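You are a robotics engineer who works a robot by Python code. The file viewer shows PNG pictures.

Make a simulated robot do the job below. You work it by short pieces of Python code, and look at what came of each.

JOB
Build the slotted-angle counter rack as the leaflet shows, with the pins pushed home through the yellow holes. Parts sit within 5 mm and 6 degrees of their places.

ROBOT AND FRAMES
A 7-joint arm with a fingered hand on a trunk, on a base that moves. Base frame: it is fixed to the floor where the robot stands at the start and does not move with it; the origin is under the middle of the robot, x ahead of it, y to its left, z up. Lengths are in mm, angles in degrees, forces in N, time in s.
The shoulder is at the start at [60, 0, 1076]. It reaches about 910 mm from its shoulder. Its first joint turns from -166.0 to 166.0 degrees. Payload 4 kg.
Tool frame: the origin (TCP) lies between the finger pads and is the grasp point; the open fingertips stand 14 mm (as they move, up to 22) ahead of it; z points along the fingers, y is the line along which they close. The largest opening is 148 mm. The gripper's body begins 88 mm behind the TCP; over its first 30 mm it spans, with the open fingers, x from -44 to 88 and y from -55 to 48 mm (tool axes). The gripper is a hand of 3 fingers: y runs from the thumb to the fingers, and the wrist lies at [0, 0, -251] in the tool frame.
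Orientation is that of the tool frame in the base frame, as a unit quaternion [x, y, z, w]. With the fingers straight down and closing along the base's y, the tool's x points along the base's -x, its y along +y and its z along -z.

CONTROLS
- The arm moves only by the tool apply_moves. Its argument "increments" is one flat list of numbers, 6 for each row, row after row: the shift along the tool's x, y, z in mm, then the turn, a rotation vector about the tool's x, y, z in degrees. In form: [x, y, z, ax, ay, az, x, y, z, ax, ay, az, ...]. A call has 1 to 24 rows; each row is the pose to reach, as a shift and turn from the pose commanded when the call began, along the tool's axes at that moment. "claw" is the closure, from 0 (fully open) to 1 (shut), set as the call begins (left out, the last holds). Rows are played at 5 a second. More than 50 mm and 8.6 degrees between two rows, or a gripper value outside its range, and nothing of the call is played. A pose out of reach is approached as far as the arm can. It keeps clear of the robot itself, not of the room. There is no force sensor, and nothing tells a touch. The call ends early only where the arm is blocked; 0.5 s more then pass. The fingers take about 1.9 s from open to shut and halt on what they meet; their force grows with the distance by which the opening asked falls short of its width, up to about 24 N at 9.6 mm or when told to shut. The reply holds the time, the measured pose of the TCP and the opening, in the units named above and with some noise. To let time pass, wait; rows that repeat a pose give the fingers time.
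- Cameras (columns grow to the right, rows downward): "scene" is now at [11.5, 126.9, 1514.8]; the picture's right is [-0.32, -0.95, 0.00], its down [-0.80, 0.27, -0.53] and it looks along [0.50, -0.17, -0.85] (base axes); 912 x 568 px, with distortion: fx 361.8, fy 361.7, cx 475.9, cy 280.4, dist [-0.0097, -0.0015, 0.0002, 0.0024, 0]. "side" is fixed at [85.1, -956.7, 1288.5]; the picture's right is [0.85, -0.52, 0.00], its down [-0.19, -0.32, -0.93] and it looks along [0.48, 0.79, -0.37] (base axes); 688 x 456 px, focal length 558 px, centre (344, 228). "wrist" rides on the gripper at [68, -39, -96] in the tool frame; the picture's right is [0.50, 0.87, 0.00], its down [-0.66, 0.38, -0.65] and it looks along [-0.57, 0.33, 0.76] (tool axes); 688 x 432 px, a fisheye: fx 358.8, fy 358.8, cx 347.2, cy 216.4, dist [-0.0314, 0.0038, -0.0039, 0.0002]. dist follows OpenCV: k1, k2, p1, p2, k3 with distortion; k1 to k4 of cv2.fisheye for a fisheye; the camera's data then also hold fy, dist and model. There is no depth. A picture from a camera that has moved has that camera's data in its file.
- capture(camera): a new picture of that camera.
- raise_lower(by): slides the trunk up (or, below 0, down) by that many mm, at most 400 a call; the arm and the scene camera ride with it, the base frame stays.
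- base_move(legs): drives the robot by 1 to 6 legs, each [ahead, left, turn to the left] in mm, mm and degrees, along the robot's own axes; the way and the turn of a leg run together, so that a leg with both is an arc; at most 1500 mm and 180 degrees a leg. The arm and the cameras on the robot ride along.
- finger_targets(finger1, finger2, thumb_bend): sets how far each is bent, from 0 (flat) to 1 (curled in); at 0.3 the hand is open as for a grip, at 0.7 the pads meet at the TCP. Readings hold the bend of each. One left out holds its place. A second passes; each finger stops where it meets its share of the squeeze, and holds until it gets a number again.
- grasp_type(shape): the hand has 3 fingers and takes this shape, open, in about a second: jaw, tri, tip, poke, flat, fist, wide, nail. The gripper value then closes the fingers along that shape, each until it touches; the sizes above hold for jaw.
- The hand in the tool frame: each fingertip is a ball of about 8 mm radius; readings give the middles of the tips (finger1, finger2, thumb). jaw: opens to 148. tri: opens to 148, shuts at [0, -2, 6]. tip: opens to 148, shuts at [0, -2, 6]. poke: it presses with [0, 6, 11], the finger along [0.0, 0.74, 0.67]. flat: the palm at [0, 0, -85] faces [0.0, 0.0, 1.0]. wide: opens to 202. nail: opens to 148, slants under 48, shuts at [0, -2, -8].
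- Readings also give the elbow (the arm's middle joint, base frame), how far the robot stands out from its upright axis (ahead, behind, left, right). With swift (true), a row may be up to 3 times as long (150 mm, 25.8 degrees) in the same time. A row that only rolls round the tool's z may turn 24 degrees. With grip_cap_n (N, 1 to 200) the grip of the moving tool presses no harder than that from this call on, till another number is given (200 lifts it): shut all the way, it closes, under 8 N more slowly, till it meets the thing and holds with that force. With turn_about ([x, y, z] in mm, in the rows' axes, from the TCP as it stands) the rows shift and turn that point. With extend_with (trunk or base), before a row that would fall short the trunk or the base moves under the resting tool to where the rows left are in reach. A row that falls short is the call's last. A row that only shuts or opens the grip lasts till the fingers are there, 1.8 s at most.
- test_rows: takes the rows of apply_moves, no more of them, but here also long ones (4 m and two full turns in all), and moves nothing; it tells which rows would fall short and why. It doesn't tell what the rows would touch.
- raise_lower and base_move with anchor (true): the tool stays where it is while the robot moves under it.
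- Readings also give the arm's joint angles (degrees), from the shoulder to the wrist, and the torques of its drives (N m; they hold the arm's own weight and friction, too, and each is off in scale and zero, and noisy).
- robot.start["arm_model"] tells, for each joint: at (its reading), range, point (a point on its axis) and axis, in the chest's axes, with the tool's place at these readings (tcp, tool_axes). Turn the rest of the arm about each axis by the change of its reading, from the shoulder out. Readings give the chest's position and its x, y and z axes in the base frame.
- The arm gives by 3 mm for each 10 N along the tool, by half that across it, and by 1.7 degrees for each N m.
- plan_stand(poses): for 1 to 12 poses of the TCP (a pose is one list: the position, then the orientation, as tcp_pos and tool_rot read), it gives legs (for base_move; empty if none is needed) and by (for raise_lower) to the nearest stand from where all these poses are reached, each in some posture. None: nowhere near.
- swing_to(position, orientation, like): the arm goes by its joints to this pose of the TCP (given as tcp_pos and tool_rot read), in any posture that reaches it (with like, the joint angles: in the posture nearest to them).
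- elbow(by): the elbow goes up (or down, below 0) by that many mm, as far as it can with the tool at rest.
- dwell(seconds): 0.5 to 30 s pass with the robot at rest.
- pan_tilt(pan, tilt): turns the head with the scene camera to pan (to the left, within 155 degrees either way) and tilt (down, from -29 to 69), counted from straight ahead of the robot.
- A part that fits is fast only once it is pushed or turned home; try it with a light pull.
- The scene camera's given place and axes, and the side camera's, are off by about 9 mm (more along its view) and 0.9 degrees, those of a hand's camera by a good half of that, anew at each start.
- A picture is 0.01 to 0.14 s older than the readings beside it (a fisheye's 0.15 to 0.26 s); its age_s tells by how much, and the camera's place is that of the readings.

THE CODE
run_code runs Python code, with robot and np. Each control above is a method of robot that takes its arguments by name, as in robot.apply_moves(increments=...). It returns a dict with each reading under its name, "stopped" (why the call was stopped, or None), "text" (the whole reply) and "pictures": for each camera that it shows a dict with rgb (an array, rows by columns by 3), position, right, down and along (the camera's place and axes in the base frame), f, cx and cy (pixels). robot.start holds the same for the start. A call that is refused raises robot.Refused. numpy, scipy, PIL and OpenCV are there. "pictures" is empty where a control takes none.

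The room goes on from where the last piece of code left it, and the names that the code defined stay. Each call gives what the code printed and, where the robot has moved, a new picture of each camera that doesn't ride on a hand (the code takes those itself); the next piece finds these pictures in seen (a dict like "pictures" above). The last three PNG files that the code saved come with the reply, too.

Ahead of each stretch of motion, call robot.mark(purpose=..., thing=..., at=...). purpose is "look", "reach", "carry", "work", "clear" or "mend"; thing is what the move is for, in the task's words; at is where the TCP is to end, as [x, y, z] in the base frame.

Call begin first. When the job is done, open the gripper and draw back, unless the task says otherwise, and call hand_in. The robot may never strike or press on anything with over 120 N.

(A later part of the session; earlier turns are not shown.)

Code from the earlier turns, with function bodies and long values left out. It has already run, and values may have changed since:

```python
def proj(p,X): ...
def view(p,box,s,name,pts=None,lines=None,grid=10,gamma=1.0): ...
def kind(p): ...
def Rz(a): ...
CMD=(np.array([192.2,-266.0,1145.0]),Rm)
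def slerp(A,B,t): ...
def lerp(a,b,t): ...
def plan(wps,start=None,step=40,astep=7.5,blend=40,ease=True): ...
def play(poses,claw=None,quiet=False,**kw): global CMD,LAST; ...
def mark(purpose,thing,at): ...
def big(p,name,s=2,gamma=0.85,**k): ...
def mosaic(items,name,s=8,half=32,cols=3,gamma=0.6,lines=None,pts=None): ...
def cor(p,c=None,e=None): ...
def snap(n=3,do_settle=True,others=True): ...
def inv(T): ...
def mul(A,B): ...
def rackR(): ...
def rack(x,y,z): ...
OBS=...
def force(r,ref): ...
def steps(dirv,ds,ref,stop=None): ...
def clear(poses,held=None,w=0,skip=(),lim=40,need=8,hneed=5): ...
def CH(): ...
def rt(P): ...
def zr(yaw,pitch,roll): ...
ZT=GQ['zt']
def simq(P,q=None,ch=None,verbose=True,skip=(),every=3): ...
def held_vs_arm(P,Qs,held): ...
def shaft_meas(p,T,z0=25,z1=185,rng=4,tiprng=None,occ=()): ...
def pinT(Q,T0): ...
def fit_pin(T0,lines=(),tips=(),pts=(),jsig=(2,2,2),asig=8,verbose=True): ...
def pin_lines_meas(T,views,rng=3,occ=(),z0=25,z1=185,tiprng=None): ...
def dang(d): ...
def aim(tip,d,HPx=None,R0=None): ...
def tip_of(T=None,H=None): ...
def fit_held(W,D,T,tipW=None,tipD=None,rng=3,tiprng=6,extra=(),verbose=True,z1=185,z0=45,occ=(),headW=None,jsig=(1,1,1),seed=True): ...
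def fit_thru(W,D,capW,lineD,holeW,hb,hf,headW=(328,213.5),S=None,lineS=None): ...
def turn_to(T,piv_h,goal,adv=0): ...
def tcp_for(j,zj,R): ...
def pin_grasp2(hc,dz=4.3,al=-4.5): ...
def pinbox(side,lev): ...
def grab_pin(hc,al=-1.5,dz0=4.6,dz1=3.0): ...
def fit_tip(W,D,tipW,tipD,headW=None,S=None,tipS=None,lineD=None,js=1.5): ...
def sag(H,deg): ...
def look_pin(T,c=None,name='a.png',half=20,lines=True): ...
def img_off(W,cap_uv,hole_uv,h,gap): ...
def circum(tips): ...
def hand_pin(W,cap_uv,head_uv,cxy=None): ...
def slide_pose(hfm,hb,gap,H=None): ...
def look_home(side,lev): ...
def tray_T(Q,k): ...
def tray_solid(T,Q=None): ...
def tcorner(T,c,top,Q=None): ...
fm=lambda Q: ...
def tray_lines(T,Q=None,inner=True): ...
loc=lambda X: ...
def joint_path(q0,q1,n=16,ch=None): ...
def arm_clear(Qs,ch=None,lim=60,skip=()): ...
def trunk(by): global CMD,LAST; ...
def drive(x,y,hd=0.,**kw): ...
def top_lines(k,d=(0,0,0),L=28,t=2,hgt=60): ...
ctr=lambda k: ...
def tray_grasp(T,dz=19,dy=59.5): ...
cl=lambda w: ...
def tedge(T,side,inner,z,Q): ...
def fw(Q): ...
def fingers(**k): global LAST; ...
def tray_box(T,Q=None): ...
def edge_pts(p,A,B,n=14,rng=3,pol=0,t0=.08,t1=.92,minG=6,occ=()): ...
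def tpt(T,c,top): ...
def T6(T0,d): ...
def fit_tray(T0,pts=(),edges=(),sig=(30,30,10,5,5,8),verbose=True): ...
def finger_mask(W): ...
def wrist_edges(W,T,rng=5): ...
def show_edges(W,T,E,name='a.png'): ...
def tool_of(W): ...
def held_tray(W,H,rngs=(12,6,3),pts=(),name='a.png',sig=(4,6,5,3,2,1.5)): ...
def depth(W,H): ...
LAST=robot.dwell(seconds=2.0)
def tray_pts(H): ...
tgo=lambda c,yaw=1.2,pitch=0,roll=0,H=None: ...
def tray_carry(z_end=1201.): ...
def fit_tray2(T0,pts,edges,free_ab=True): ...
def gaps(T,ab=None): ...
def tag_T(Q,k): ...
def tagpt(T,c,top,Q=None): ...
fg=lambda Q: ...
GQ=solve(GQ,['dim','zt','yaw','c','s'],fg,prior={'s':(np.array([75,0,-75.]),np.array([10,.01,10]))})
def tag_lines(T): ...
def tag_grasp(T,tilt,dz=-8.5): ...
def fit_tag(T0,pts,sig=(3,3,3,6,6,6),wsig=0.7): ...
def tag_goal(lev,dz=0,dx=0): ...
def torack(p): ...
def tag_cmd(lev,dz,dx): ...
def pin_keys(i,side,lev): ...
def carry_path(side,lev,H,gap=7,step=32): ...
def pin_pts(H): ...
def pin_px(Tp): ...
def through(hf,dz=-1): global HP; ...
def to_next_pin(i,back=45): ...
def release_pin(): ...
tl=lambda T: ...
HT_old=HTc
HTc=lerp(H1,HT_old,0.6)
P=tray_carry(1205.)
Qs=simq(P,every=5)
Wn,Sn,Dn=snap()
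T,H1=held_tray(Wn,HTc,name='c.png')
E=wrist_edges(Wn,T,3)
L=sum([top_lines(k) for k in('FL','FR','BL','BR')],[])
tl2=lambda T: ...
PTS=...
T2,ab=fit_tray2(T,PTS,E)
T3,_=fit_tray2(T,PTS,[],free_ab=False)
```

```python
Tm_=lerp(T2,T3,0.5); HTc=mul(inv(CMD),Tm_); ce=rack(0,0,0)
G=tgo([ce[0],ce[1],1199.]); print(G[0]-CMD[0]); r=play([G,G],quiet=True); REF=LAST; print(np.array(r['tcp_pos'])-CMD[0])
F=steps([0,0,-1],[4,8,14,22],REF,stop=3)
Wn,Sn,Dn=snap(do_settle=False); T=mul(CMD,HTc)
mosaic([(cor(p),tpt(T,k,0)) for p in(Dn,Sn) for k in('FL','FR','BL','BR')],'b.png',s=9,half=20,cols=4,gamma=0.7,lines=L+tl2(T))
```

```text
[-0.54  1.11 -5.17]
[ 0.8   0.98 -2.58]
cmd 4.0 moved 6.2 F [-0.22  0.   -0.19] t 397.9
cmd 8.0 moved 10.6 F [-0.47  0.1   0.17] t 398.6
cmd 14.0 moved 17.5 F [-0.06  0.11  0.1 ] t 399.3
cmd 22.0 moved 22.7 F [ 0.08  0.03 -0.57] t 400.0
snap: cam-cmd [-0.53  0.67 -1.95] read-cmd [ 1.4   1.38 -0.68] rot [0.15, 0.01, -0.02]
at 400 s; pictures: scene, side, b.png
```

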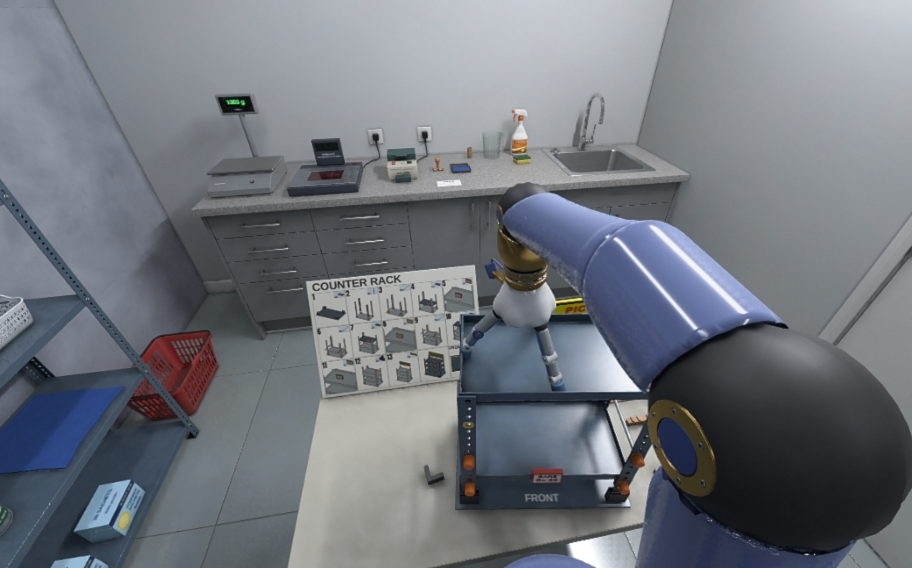

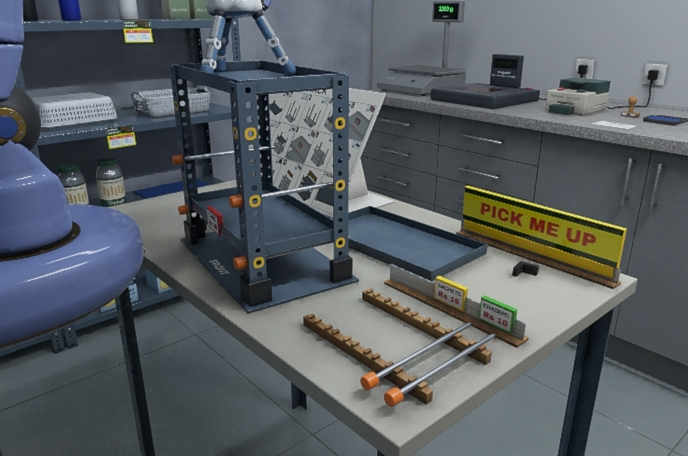

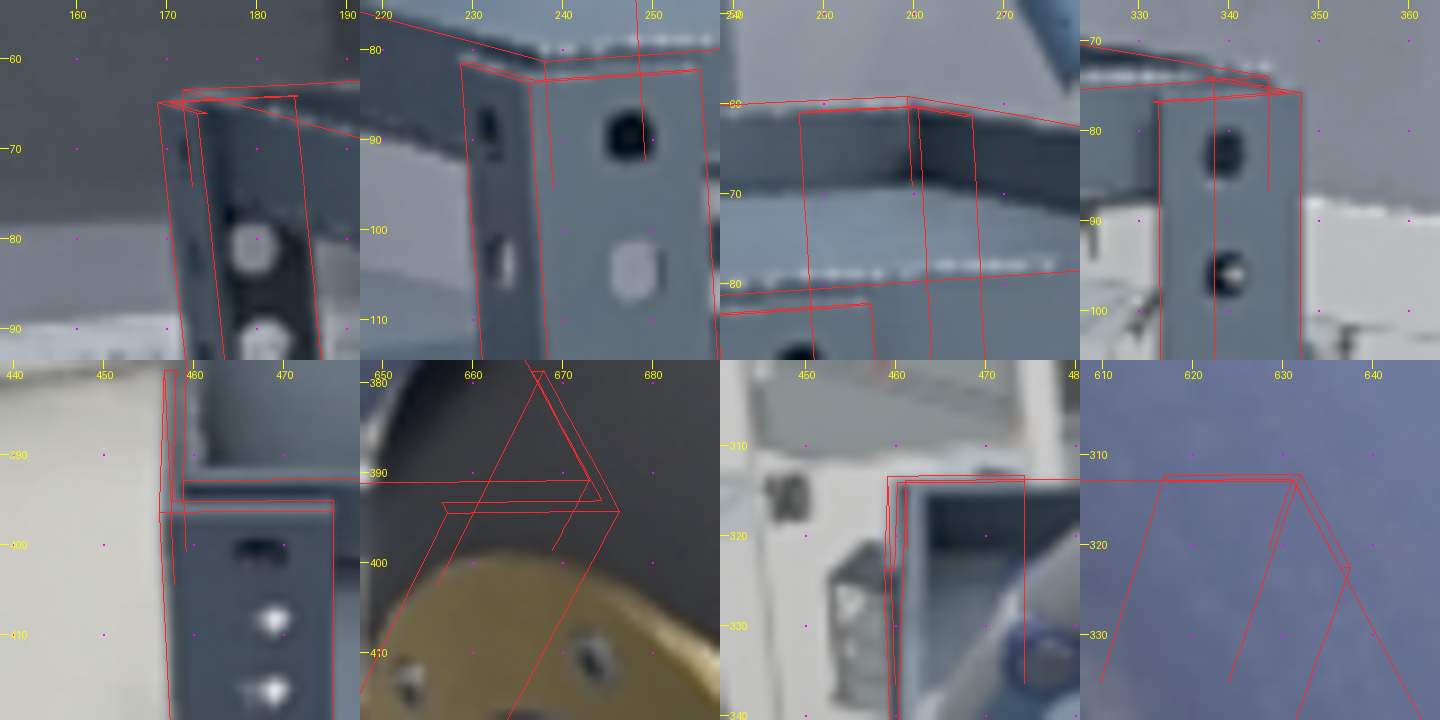

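```python
G=tgo([ce[0],ce[1],ZT+178.5+6]); mark('carry','tray',G[0]-[0,0,7])
P=plan([G],step=17); r=play(P); REF=LAST; print(r['fingertips'])
F=steps([0,0,-1],[4,7,9.5],REF,stop=4)
Wn,Sn,Dn=snap(do_settle=False); Tg=(rack(0,0,178.5),rackR())
view(cor(Dn),(160,110,365,230),6,'c.png',gamma=0.7,lines=tl2(Tg)); T,H1=held_tray(Wn,HTc)
```

```text
t 402.9 stopped None tcp [ 446.3   -3.6 1048.1] err [ 1.    1.58 -2.83] rot err [ 0.19  0.08 -0.09] w 156.7 
  q [-13.5, 13.1, -0.8, 115.1, -4.1, 52.8, 105.0] tq [-0.09, -10.81, -0.57, -7.14, -0.23, -0.03, -0.07] 
  tips [[73.8, 43.1, 6.2], [-74.0, 43.2, 5.7], [0.7, -93.7, -2.2]] elbow [175.8, -51.1, 1470.0] chest [8.3, -79.9, 1150.9]
[[73.8, 43.1, 6.2], [-74.0, 43.2, 5.7], [0.7, -93.7, -2.2]]
cmd 4.0 moved 6.2 F [ 0.48  0.09 -1.29] t 403.6
cmd 7.0 moved 8.3 F [ 0.69 -0.13  4.33] t 404.3
snap: cam-cmd [-1.63  1.93 -1.25] read-cmd [ 2.4   2.58 -1.33] rot [0.09, -0.0, -0.16]
n 41 rms 0.70
   d [0.02, -0.17, -0.04, 0.01, 0.04, -0.02] +- [0.1, 0.34, 0.22, 0.14, 0.18, 0.1]
  centre [ 447.96  -56.39 1028.2 ] yaw,pitch,roll [2.21, 0.35, -0.14]
  in hand [ 1.46 52.45 17.84] [1.34, 0.21, 3.54]
at 405 s; pictures: scene, side, c.png, a.png
```

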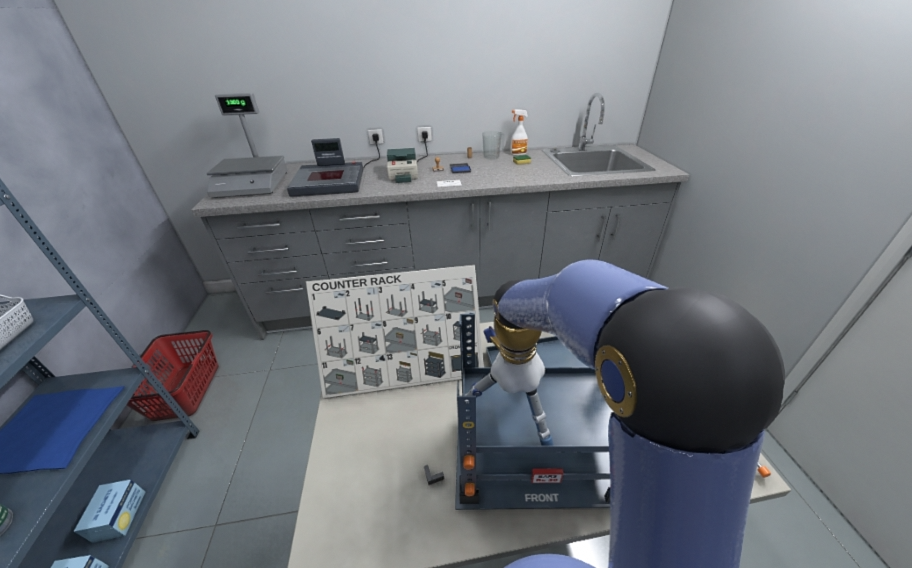

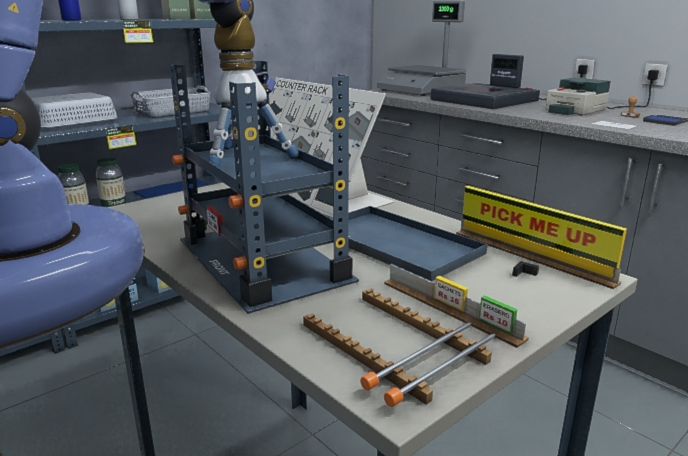

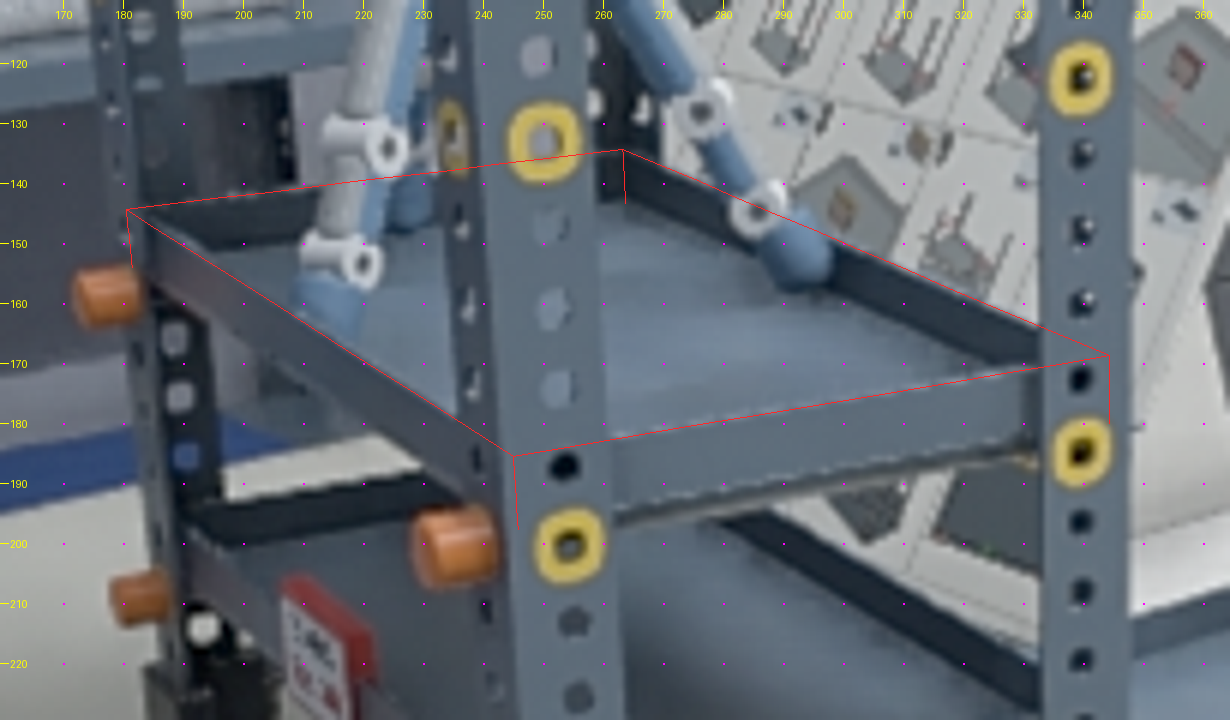

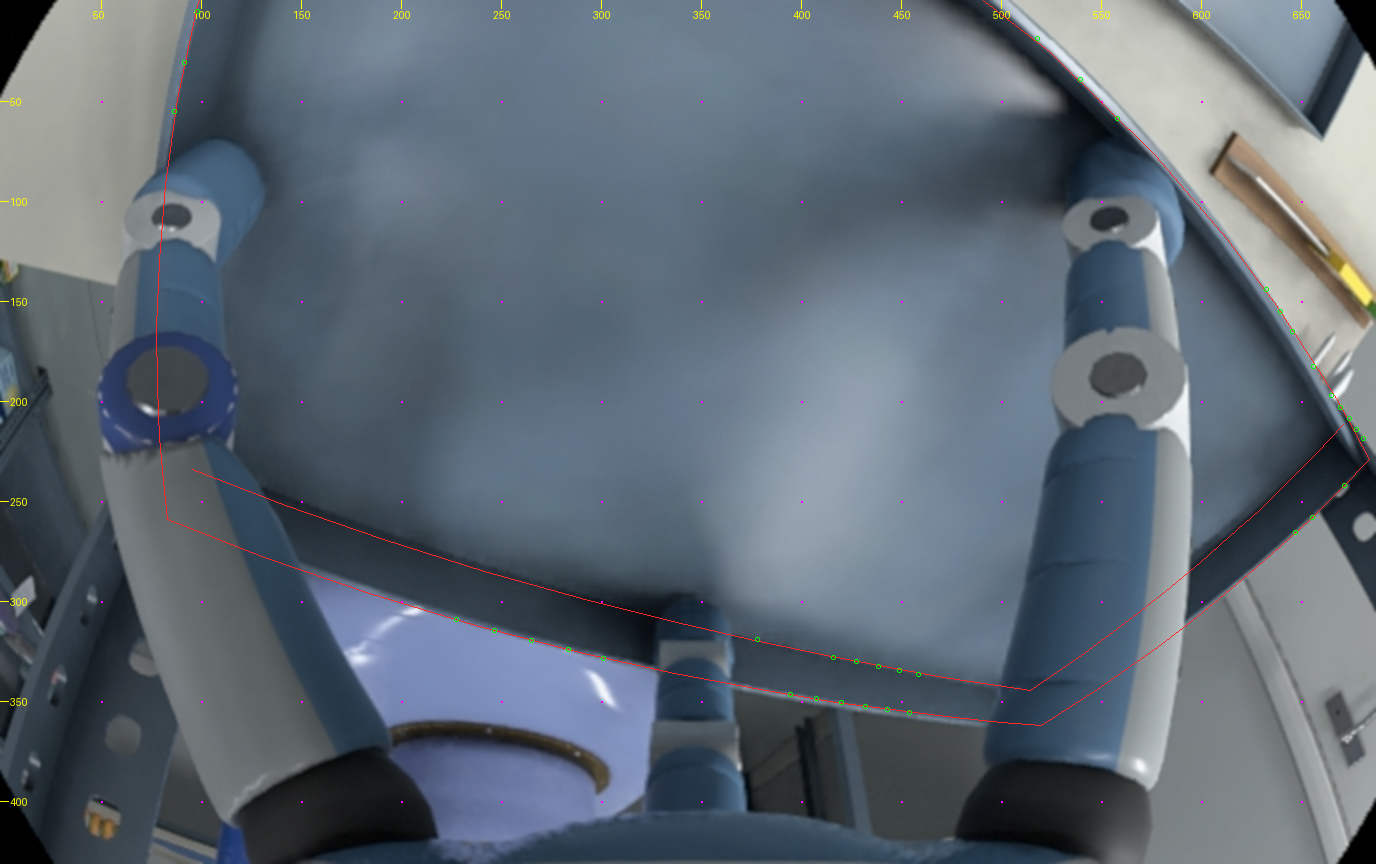

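```python
OBS['tray1']=(rack(0,0,178.5+10.8),rackR(),np.array([86,156.3,10.8]))
p0,R0=CMD; Rl=zr(1.2,0,180); pf=p0+R0@[0,43,6]; rel=(pf-Rl@[0,43,6]+[0,0,2.5],Rl); print(rel[0]-p0)
TG=tag_T(GQ,1); gt=tag_grasp(TG,0); hovt=(gt[0]+[0,0,37],gt[1])
W_=[(rel[0]+[0,-10,45],Rl,20),(np.array([500,-45,1115.]),zr(4,0,165),40),(np.array([615,-90,1110.]),zr(8,0,135),60),(np.array([640,-260,1060.]),zr(10,0,105),80),(hovt[0]+[0,10,45],gt[1],40),hovt]
P=plan(W_,start=rel,step=42,astep=8)
clear(P[:5],w=140,skip=('tray1',)); clear(P[4:8],w=110); clear(P[7:],w=70,need=2); Qs=simq(P+[gt],every=4); arm_clear(Qs); rt(P+[gt])
```

```text
[-0.15 -0.3   5.32]
5 rows; clearances {('postBL', 'hand'): (22, 0.0, 4), ('pin1L', 'hand'): (22, 0.0, 15)}
4 rows; clearances {('postBR', 'hand'): (39, 2.0, 11)}
11 rows; clearances {('postBR', 'hand'): (25, 3.0, 18), ('pin1R', 'hand'): (39, 3.5, 15), ('tags', 'hand'): (21, 10.0, 5), ('pins', 'hand'): (38, 10.0, 15)}
0 [-10  11  -1 114   0  55  99] err 0.0 elbow [ 164.  -61. 1475.]
4 [-2 21  0 92  0 68 64] err 0.0 elbow [ 221.  -72. 1453.]
8 [ 8 37  4 68 -3 75 27] err 0.0 elbow [ 298. -107. 1398.]
12 [ 24  50   8  55  -6  75 -13] err 0.0 elbow [ 328. -184. 1341.]
16 [ 32  64  10  46  -9  70 -35] err 0.0 elbow [ 341. -242. 1268.]
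18 [ 33  68   9  46  -9  66 -35] err 0.0 elbow [ 348. -247. 1243.]
forearm clearance {'postFR': (4, 18)} max q4 114
arm clearance {'postFR': (-4, 18), 'postBR': (57, 18)}
every row is in reach
at 407 s; pictures: scene, side
```

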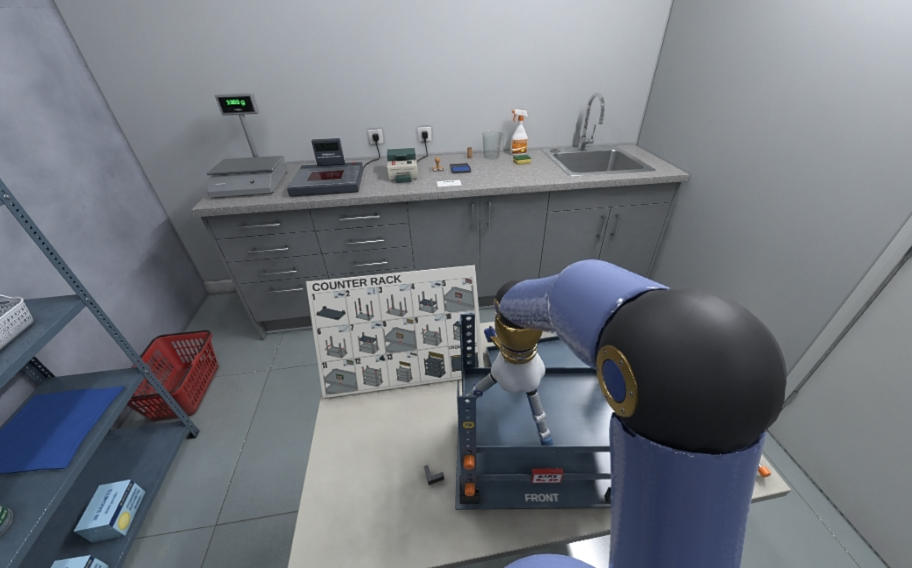

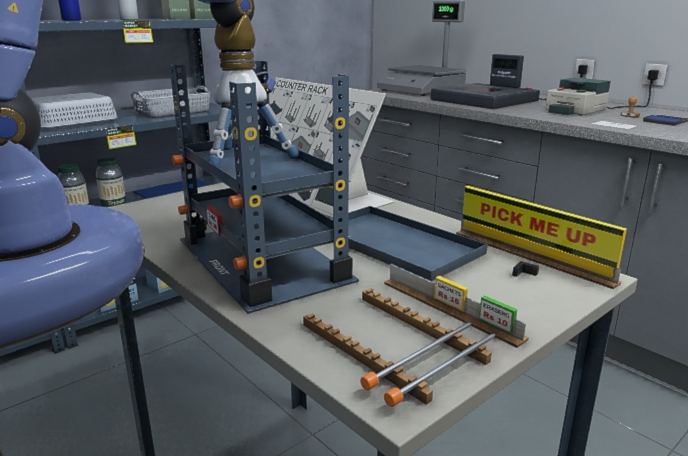

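```python
W_=[(rel[0]+[0,-10,45],Rl,20),(np.array([500,-45,1115.]),zr(4,0,165),40),(np.array([610,-95,1105.]),zr(8,0,130))]
P1=plan(W_,start=rel,step=42,astep=8); Q1=simq(P1,verbose=False); clear(P1[:5],w=140,skip=('tray1',)); clear(P1[4:],w=100)
db=np.array([35-5.9,-250+78.6,0]); c,R=CH(); ch2=(c+db,R); A=(P1[-1][0]+db,P1[-1][1])
clear([lerp(P1[-1],A,t) for t in np.linspace(0,1,8)],w=34)
for t in (0.25,.5,.75,1): arm_clear([Q1[-1]],ch=(c+db*t,R))
P2=plan([(hovt[0]+[0,12,60],gt[1],50),hovt],start=A,step=42,astep=8); clear(P2,w=34); Q2=simq(P2+[gt],q=Q1[-1],ch=ch2,every=3); arm_clear(Q2,ch=ch2)
HGp=mul(inv(gt),TG); Gp=mul(tag_goal(1,26,0),inv(HGp))
P3=plan([(gt[0]+[0,0,45],gt[1],20),(np.array([640,-260,1060.]),zr(8,0,90),80),(np.array([615,-85,1115.]),zr(4,0,90),70),(Gp[0]+[40,0,25],Gp[1],25),Gp],start=gt,step=42)
clear(P3[2:],w=10); Q3=simq(P3,q=Q2[-1],ch=ch2,every=4); arm_clear(Q3,ch=ch2)
```

```text
forearm clearance {} max q4 114
5 rows; clearances {('postBL', 'hand'): (22, 0.0, 4), ('pin1L', 'hand'): (21, 0.0, 15)}
6 rows; clearances {}
8 rows; clearances {('postBR', 'hand'): (33, 4.5, 18)}
arm clearance {}
arm clearance {}
arm clearance {}
arm clearance {}
9 rows; clearances {('tags', 'hand'): (18, 8.0, 5), ('pins', 'hand'): (39, 8.0, 15)}
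0 [ 6 35  5 72 -3 73 28] err 0.0 elbow [ 318. -269. 1407.]
3 [14 37  8 78 -5 65  3] err 0.0 elbow [ 326. -299. 1396.]
6 [ 21  44  11  81  -9  55 -18] err 0.0 elbow [ 344. -334. 1368.]
9 [ 21  51  10  82 -10  48 -18] err 0.0 elbow [ 366. -343. 1335.]
forearm clearance {} max q4 82
arm clearance {}
15 rows; clearances {('postBR', 'hand'): (23, 2.5, 4), ('tray1', 'hand'): (21, 14.0, 5)}
0 [ 21  49  10  82 -10  50 -18] err 0.0 elbow [ 359. -341. 1345.]
4 [11 38 12 79 -8 64 -6] err 0.0 elbow [ 329. -286. 1395.]
8 [-4 34 13 74 -8 73 13] err 0.0 elbow [ 313. -224. 1411.]
12 [-11  14  16 102  -4  65  27] err 0.0 elbow [ 208. -217. 1469.]
16 [-15   1  20 123   0  56  35] err 0.0 elbow [ 131. -228. 1487.]
forearm clearance {} max q4 123
arm clearance {}
at 407 s; pictures: none, as the robot has not moved
```

```python
mark('clear','tray',[620,-95,1105])
r=play([lerp(CMD,rel,0.5),rel,rel],claw=cl(144)); 
assert r['gripper_width']<152
W_=[(rel[0]+[0,-10,45],Rl,20),(np.array([500,-45,1115.]),zr(4,0,165),40),(np.array([622,-95,1105.]),zr(8,0,125))]
P1=plan(W_,step=42,astep=8)
r=play(P1[:2],quiet=True); r=play(P1[2:],claw=cl(34))
mark('reach','yellow tag',gt[0]); drive(35,-250,0.)
P2=plan([(hovt[0]+[0,12,60],gt[1],50),hovt],step=42,astep=8); clear(P2,w=34); Q2=simq(P2+[gt],verbose=False); arm_clear(Q2)
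r=play(P2)
Wn,Sn,Dn=snap()
mosaic([(cor(Wn),tagpt(TG,'FL',1)),(cor(Wn),tagpt(TG,'FR',1)),(cor(Dn),TG[0]-[0,0,15])],'a.png',s=8,half=30,lines=tag_lines(TG),gamma=0.8); big(cor(Wn),'b.png',2,lines=tag_lines(TG))
view(cor(Dn),(160,110,365,280),6,'c.png',gamma=0.7,lines=tl2(Tg))
```

```text
t 408.0 stopped None tcp [ 446.4   -5.  1048.8] err [ 1.25  0.49 -0.45] rot err [-0.23 -0.    0.29] w 140.5 
  q [-11.2, 12.6, -0.5, 115.6, -0.2, 51.9, 100.1] tq [-0.78, -9.55, -0.48, -5.62, -0.06, -0.04, 0.03] 
  tips [[58.6, 34.1, 8.7], [-57.9, 33.1, 8.7], [0.8, -73.9, 7.7]] elbow [172.7, -58.9, 1470.9] chest [8.1, -80.0, 1151.0]
t 411.2 stopped None tcp [ 622.6  -92.2 1101.6] err [ 0.6  2.8 -3.4] rot err [0.2  0.12 0.09] w 38.9 
  q [6.5, 37.4, 7.3, 67.0, -4.4, 76.0, 28.0] tq [-0.43, -16.52, -0.06, -6.44, -0.03, -0.01, 0.03] 
  tips [[19.2, 11.6, 5.0], [-19.3, 10.5, 5.1], [-0.5, -29.1, 5.1]] elbow [301.1, -98.0, 1396.8] chest [7.1, -80.3, 1150.4]
base [  5.7 -78.7   0.6] -> [37.0, -255.0, 0.0] None tcp [ 651.3 -272.  1101.5] chest [37.6, -250.5, 1151.2]
8 rows; clearances {('tags', 'hand'): (18, 7.0, 5), ('pins', 'hand'): (39, 7.0, 15)}
forearm clearance {} max q4 82
arm clearance {}
t 415.1 stopped None tcp [ 627.3 -381.6  930.6] err [-0.1  -0.55 -0.21] rot err [-0.25  0.06  0.03] w 33.6 
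  q [21.5, 47.4, 11.9, 81.8, -11.3, 52.0, -17.1] tq [-0.64, -17.69, 0.53, -5.43, -0.08, 0.0, 0.02] 
  tips [[20.6, 12.2, 6.6], [-20.3, 11.6, 6.3], [-0.2, -24.9, 6.2]] elbow [353.4, -343.1, 1351.1] chest [37.5, -250.4, 1151.2]
snap: cam-cmd [ 0.09 -3.37  0.86] read-cmd [-0.1  -0.45 -0.01] rot [-0.17, 0.02, -0.21]
at 416 s; pictures: scene, side, a.png, b.png, c.png
```

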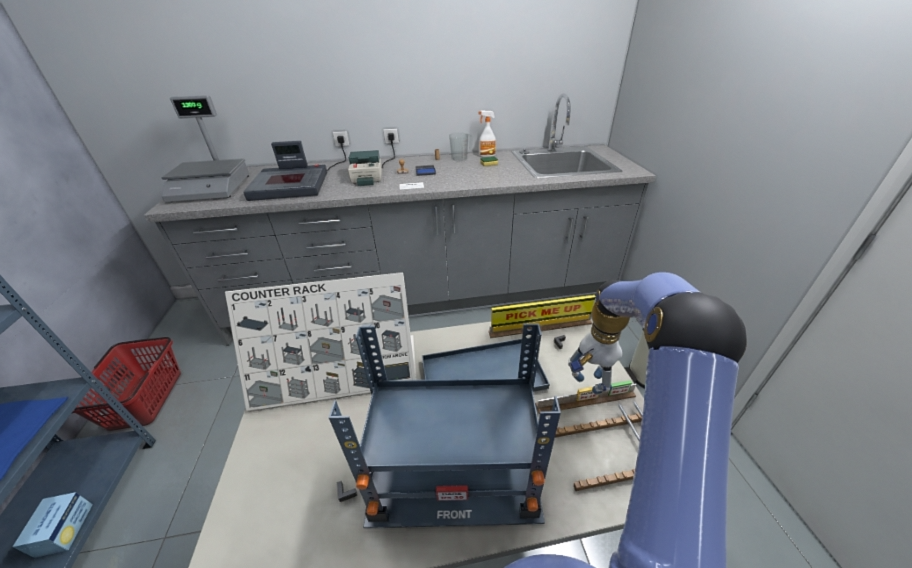

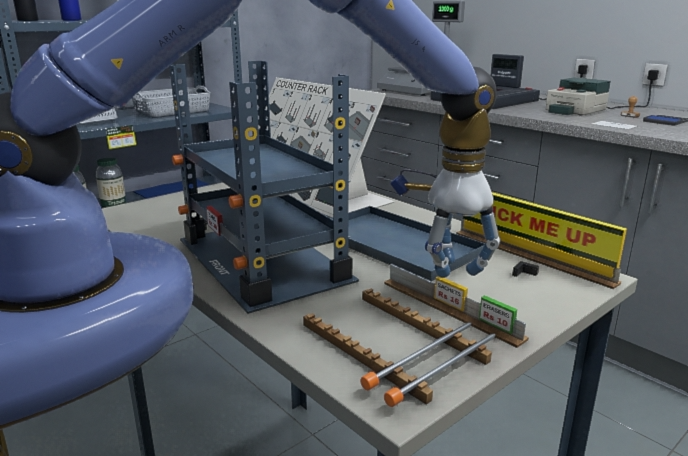

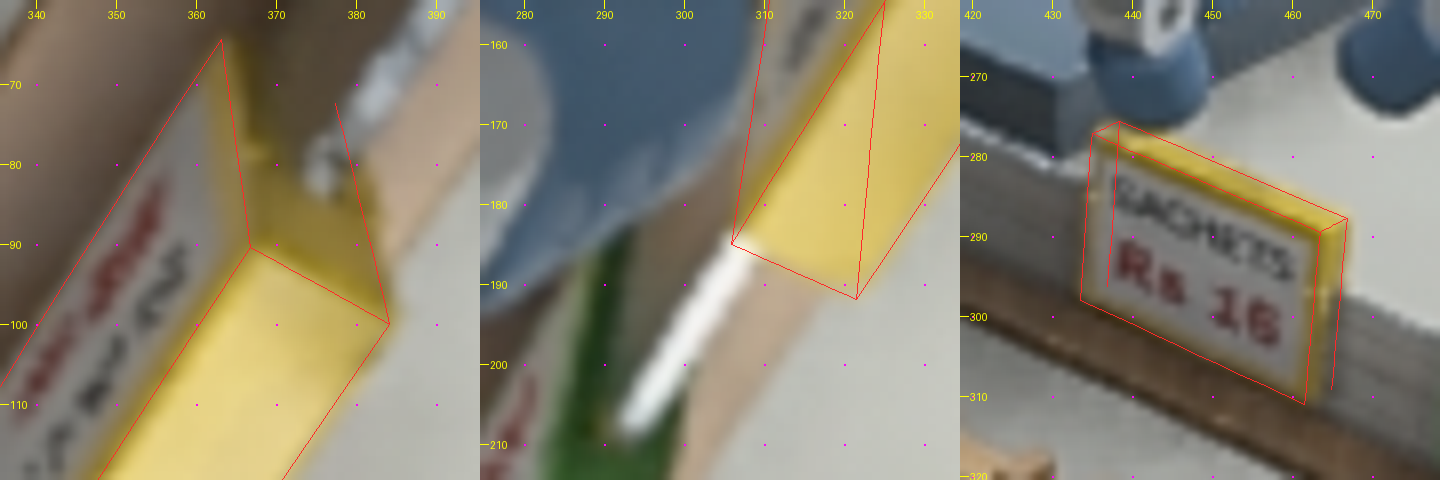

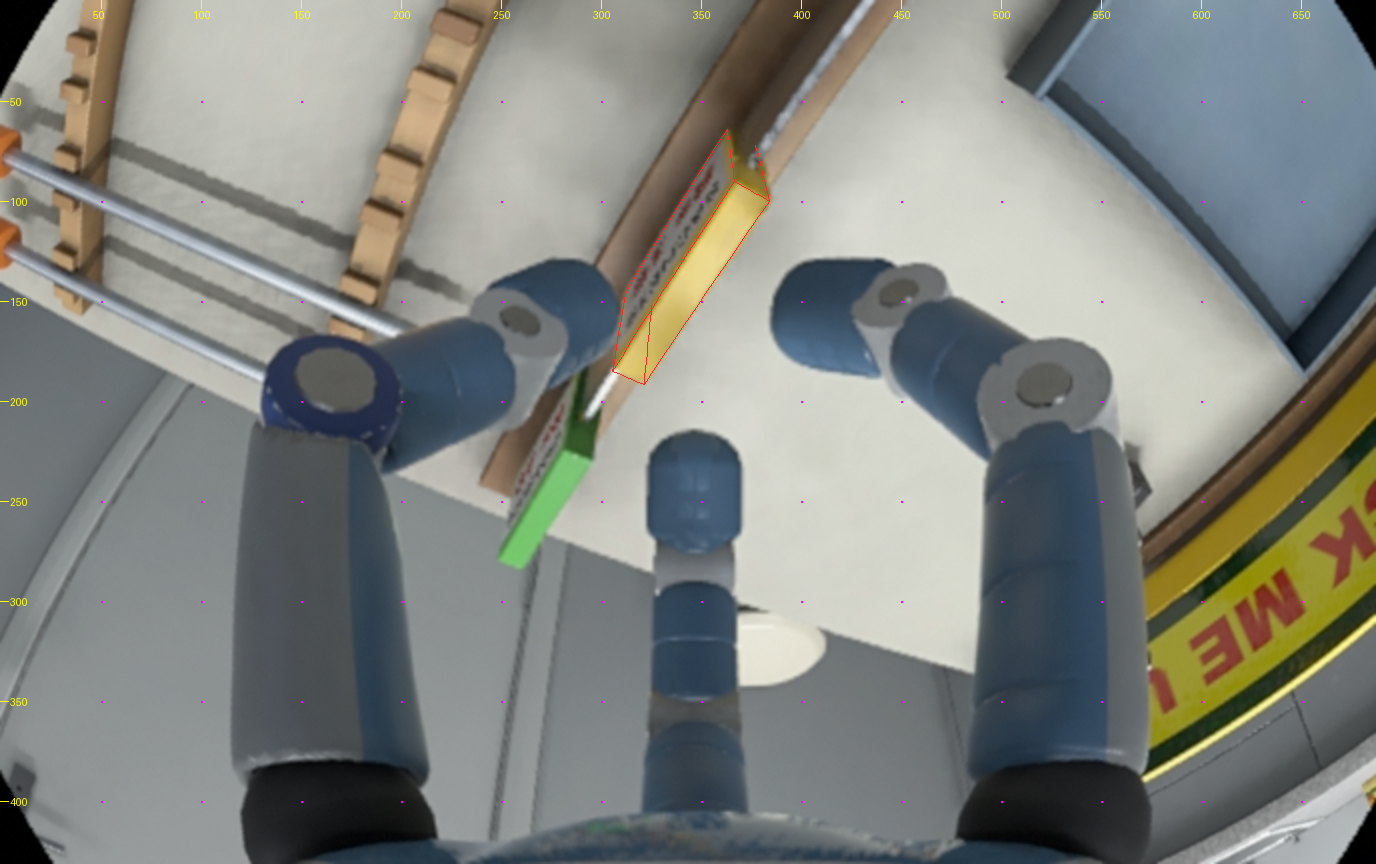

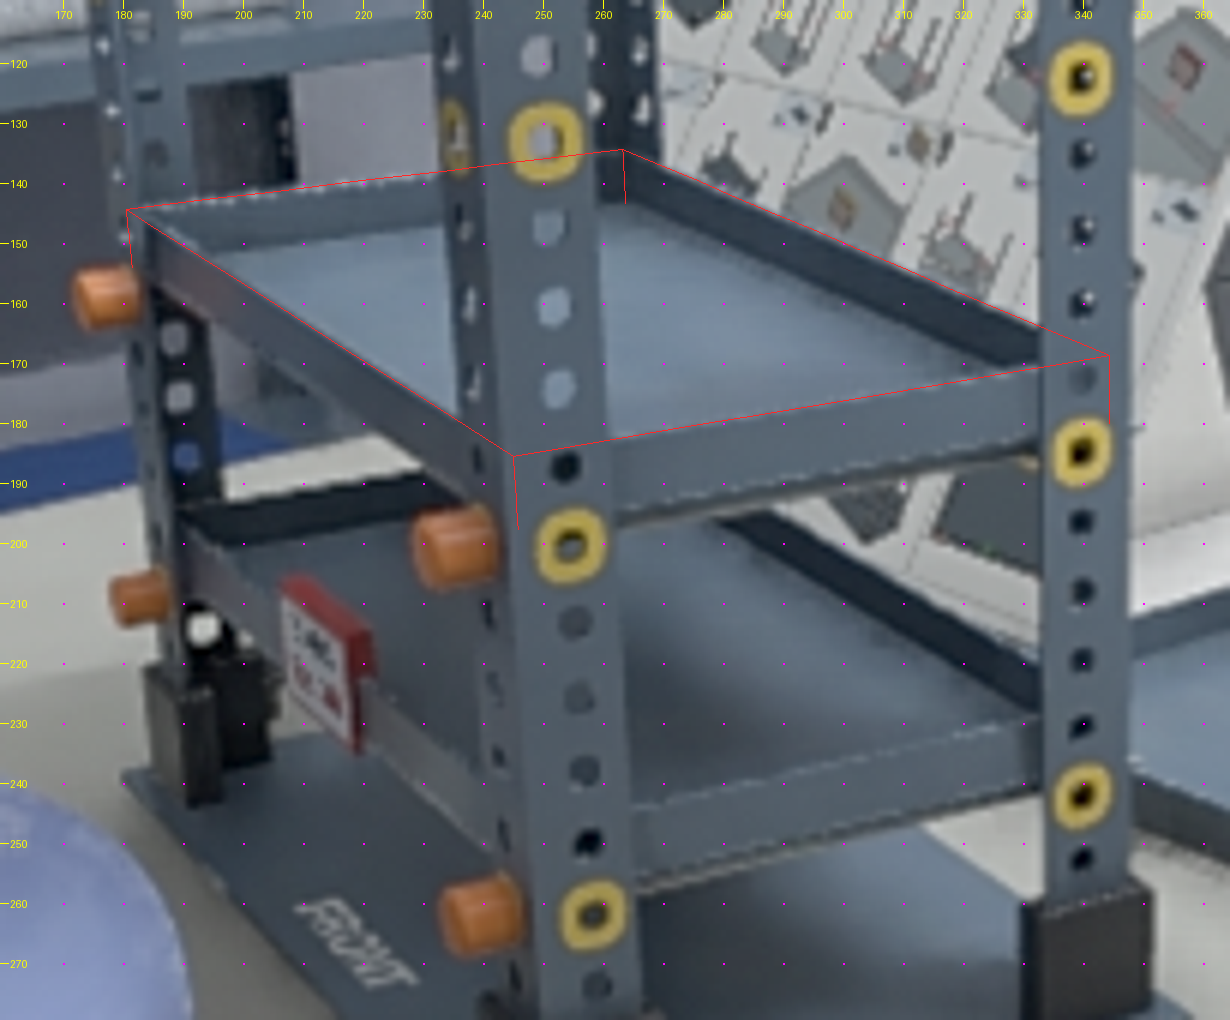

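```python
gt=(gt[0]+gt[1][:,1]*1.0,gt[1]); play(plan([gt],step=16),quiet=True); REF=LAST
r=play([gt],claw=1,grip_cap_n=16); HG=mul(inv(gt),TG)
mark('carry','yellow tag',mul(tag_goal(1,0,0.8),inv(HG))[0])
r=play(plan([(gt[0]+[0,0,34],gt[1])],step=12)); print(force(r,REF))
Wn,Sn,Dn=snap(); Tw=mul(tool_of(Wn),HG)
def look_tag(Tw):
    mosaic([(cor(Wn),tagpt(Tw,'FL',1)),(cor(Wn),tagpt(Tw,'FR',1)),(cor(Dn),Tw[0]-[0,0,15])],'a.png',s=8,half=30,gamma=0.8)
    mosaic([(cor(Wn),tagpt(Tw,'FL',1)),(cor(Wn),tagpt(Tw,'FR',1)),(cor(Dn),Tw[0]-[0,0,15])],'b.png',s=8,half=30,lines=tag_lines(Tw),gamma=0.8)
    for p in(Wn,Dn): print({c+str(t):proj(cor(p),tagpt(Tw,c,t))[0].round(1).tolist() for c,t in(('FL',1),('BL',1),('FR',1),('BR',1),('FL',0),('FR',0))})
look_tag(Tw)
```

```text
t 418.9 stopped None tcp [ 627.8 -381.7  895.4] err [-0.58 -0.84  1.59] rot err [-0.18  0.15  0.03] w 10.5 
  q [20.9, 51.2, 11.2, 81.8, -11.9, 48.2, -16.7] tq [-0.45, -18.16, 0.84, -5.82, -0.04, -0.05, 0.0] 
  tips [[4.6, 5.9, 4.0], [-6.6, 6.6, 2.3], [0.0, -12.9, 6.7]] elbow [365.1, -346.1, 1330.7] chest [37.5, -250.5, 1151.2]
t 420.4 stopped None tcp [ 628.2 -382.1  928.8] err [-0.18 -1.24  0.99] rot err [-0.25  0.06  0.03] w 10.8 
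  q [21.2, 47.7, 11.6, 81.6, -11.2, 51.7, -17.1] tq [-0.56, -17.17, 0.79, -5.97, 0.02, 0.1, -0.07] 
  tips [[4.6, 5.9, 4.0], [-6.6, 6.6, 2.3], [-0.4, -14.4, 4.4]] elbow [354.9, -342.9, 1351.1] chest [37.6, -250.5, 1151.2]
[ 0.15 -0.25  1.07]
snap: cam-cmd [-0.83 -1.27  0.12] read-cmd [-0.28 -1.14  0.99] rot [-0.12, 0.0, 0.01]
{'FL1': [367.9, 133.3], 'BL1': [390.0, 145.1], 'FR1': [294.1, 241.0], 'BR1': [312.9, 248.4], 'FL0': [363.2, 91.1], 'FR0': [302.7, 185.7]}
{'FL1': [436.4, 257.6], 'BL1': [439.9, 256.2], 'FR1': [465.5, 269.2], 'BR1': [468.9, 267.5], 'FL0': [435.0, 279.1], 'FR0': [463.5, 291.4]}
at 421 s; pictures: scene, side, a.png, b.png
```

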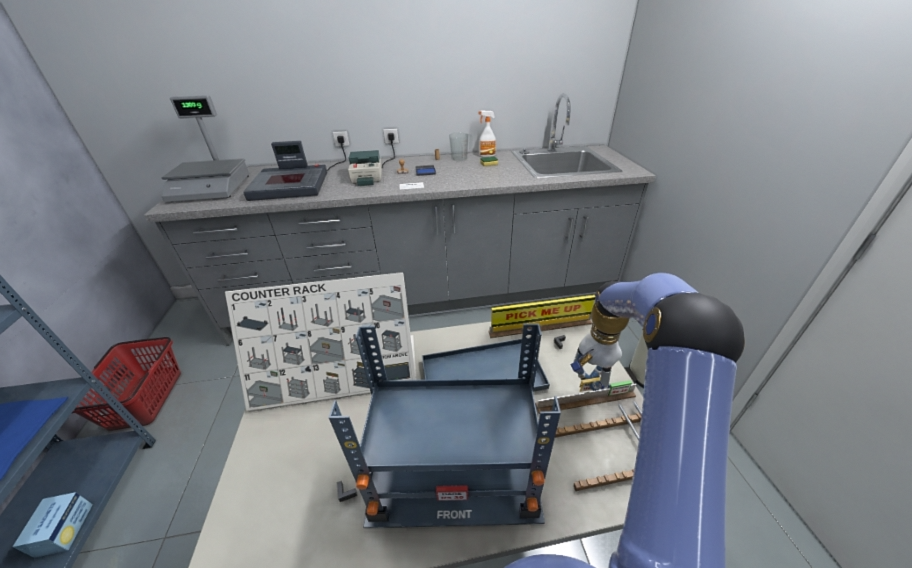

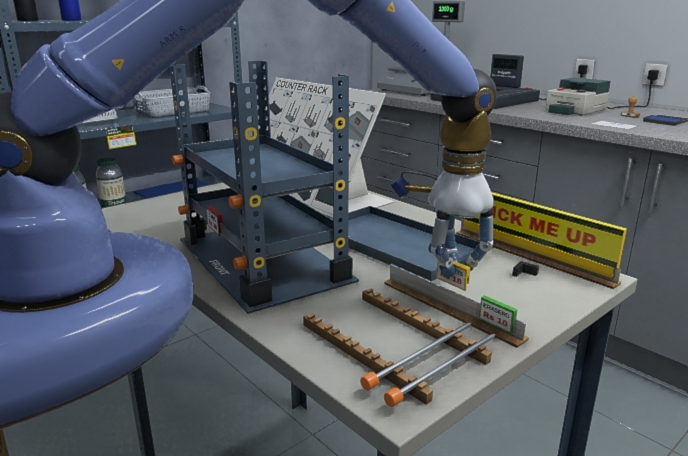

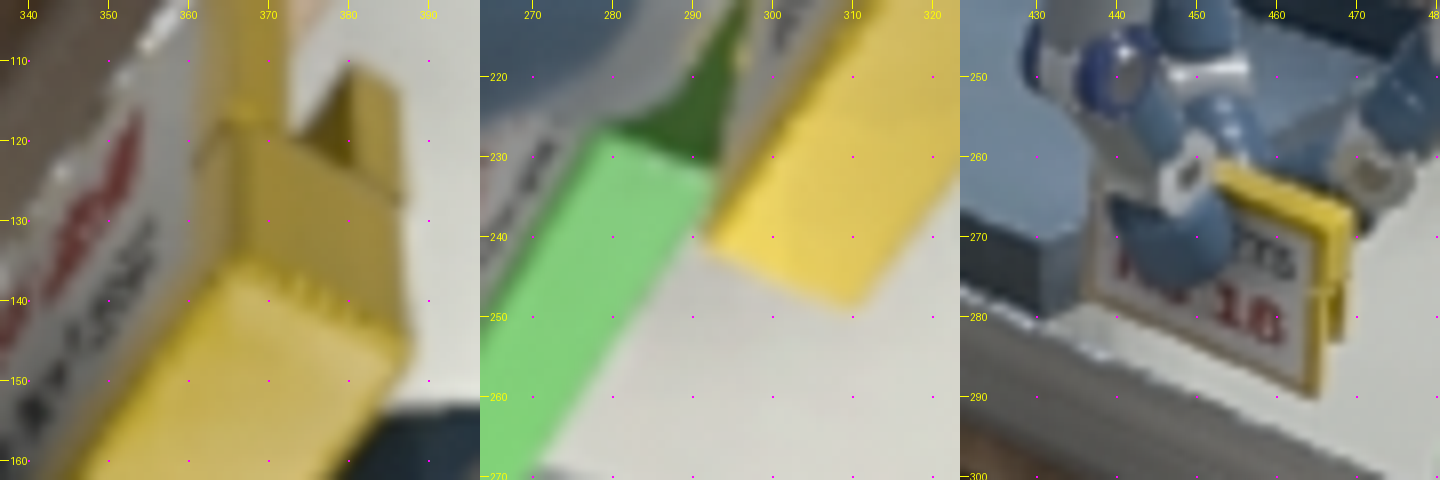

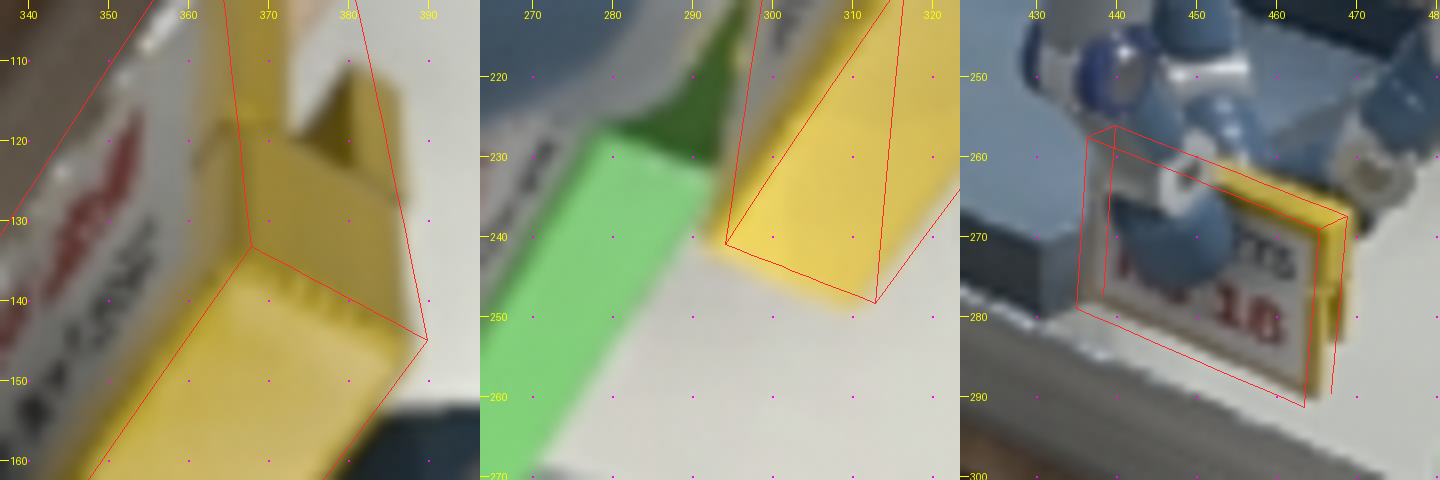

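```python
pts=[(Wn,'FL',1,(365.8,134)),(Wn,'BL',1,(388.2,146)),(Wn,'FR',1,(291.5,241.5)),(Wn,'BR',1,(310.5,249.5)),(Dn,'FR',1,(465.7,268.6)),(Dn,'BR',1,(469.3,267)),(Dn,'FR',0,(464.3,290.3)),(Dn,'FL',0,(435.8,278.2))]
Tf,Tfw=fit_tag(Tw,pts,wsig=1.0); HG=mul(inv(tool_of(Wn)),Tfw); print(HG[0])
def tag_pts(H): return np.array([tagpt(H,c,t) for c in('FL','FR','BL','BR') for t in(0,1)])
Gp=tag_cmd(1,27,-0.5)
P3=plan([(np.array([640,-275,1060.]),slerp(CMD[1],Gp[1],0.3),80),(np.array([620,-85,1120.]),slerp(CMD[1],Gp[1],0.7),70),(Gp[0]+[45,0,26],Gp[1],25),Gp],step=42)
clear(P3,held=tag_pts(HG),w=10,hneed=2); Q3=simq(P3,verbose=False); arm_clear(Q3); rt(P3)
r=play(P3); REF=LAST
Wn,Sn,Dn=snap(); Tw=mul(tool_of(Wn),HG); look_tag(Tw)
rim=[(rack(x,-156,200.1),rack(x,156,200.1)) for x in(-85.85,-83.85)]
view(cor(Wn),(240,0,440,320),3.5,'c.png',lines=tag_lines(Tw)+rim,gamma=0.7)
```

```text
n 25 rms 0.26
   d [-0.2, -0.48, 1.28, 0.12, -2.22, -0.22] +- [0.79, 0.61, 0.57, 0.61, 1.51, 0.39]
  res [0.0, -0.2, -0.1, 0.2, 0.2, 0.1, -0.0, 0.1, -0.1, 0.1, -0.3, -0.3, -0.1, 0.6, 0.0, 0.0] wrist shift [-0.66  0.18 -0.42]
  top [ 624.06 -382.7   932.37] yaw,pitch,roll [10.47, -2.21, 0.04]
[-0.18 -4.82 -3.86]
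17 rows; clearances {('tags', 'hand'): (31, 0.0, 15), ('tags', 'held'): (13, 0.0), ('postBR', 'hand'): (25, 3.5, 4), ('tray1', 'held'): (4, 16.0), ('tray1', 'hand'): (21, 16.0, 5), ('postFL', 'hand'): (39, 14.5, 4)}
forearm clearance {} max q4 121
arm clearance {}
every row is in reach
t 424.8 stopped None tcp [ 364.7  -57.4 1089.8] err [-0.92  0.24  2.6 ] rot err [0.14 0.21 0.19] w 10.9 
  q [-15.3, 2.0, 19.9, 121.4, 0.7, 58.7, 33.3] tq [-0.13, -6.46, -0.31, -6.26, 0.08, 0.16, -0.05] 
  tips [[5.5, 4.4, 3.7], [-5.6, 5.2, 3.5], [-0.4, -14.4, 4.4]] elbow [140.3, -225.0, 1486.2] chest [37.5, -250.3, 1151.2]
snap: cam-cmd [-3.21 -0.09  1.79] read-cmd [-0.92  0.24  2.8 ] rot [0.07, 0.18, 0.08]
{'FL1': [365.8, 133.8], 'BL1': [388.1, 146.2], 'FR1': [291.7, 241.6], 'BR1': [310.5, 249.6], 'FL0': [364.7, 92.8], 'FR0': [303.4, 187.1]}
{'FL1': [197.4, 134.2], 'BL1': [202.2, 133.7], 'FR1': [208.6, 140.3], 'BR1': [213.6, 139.8], 'FL0': [199.4, 155.7], 'FR0': [210.5, 162.8]}
at 425 s; pictures: scene, side, a.png, b.png, c.png
```

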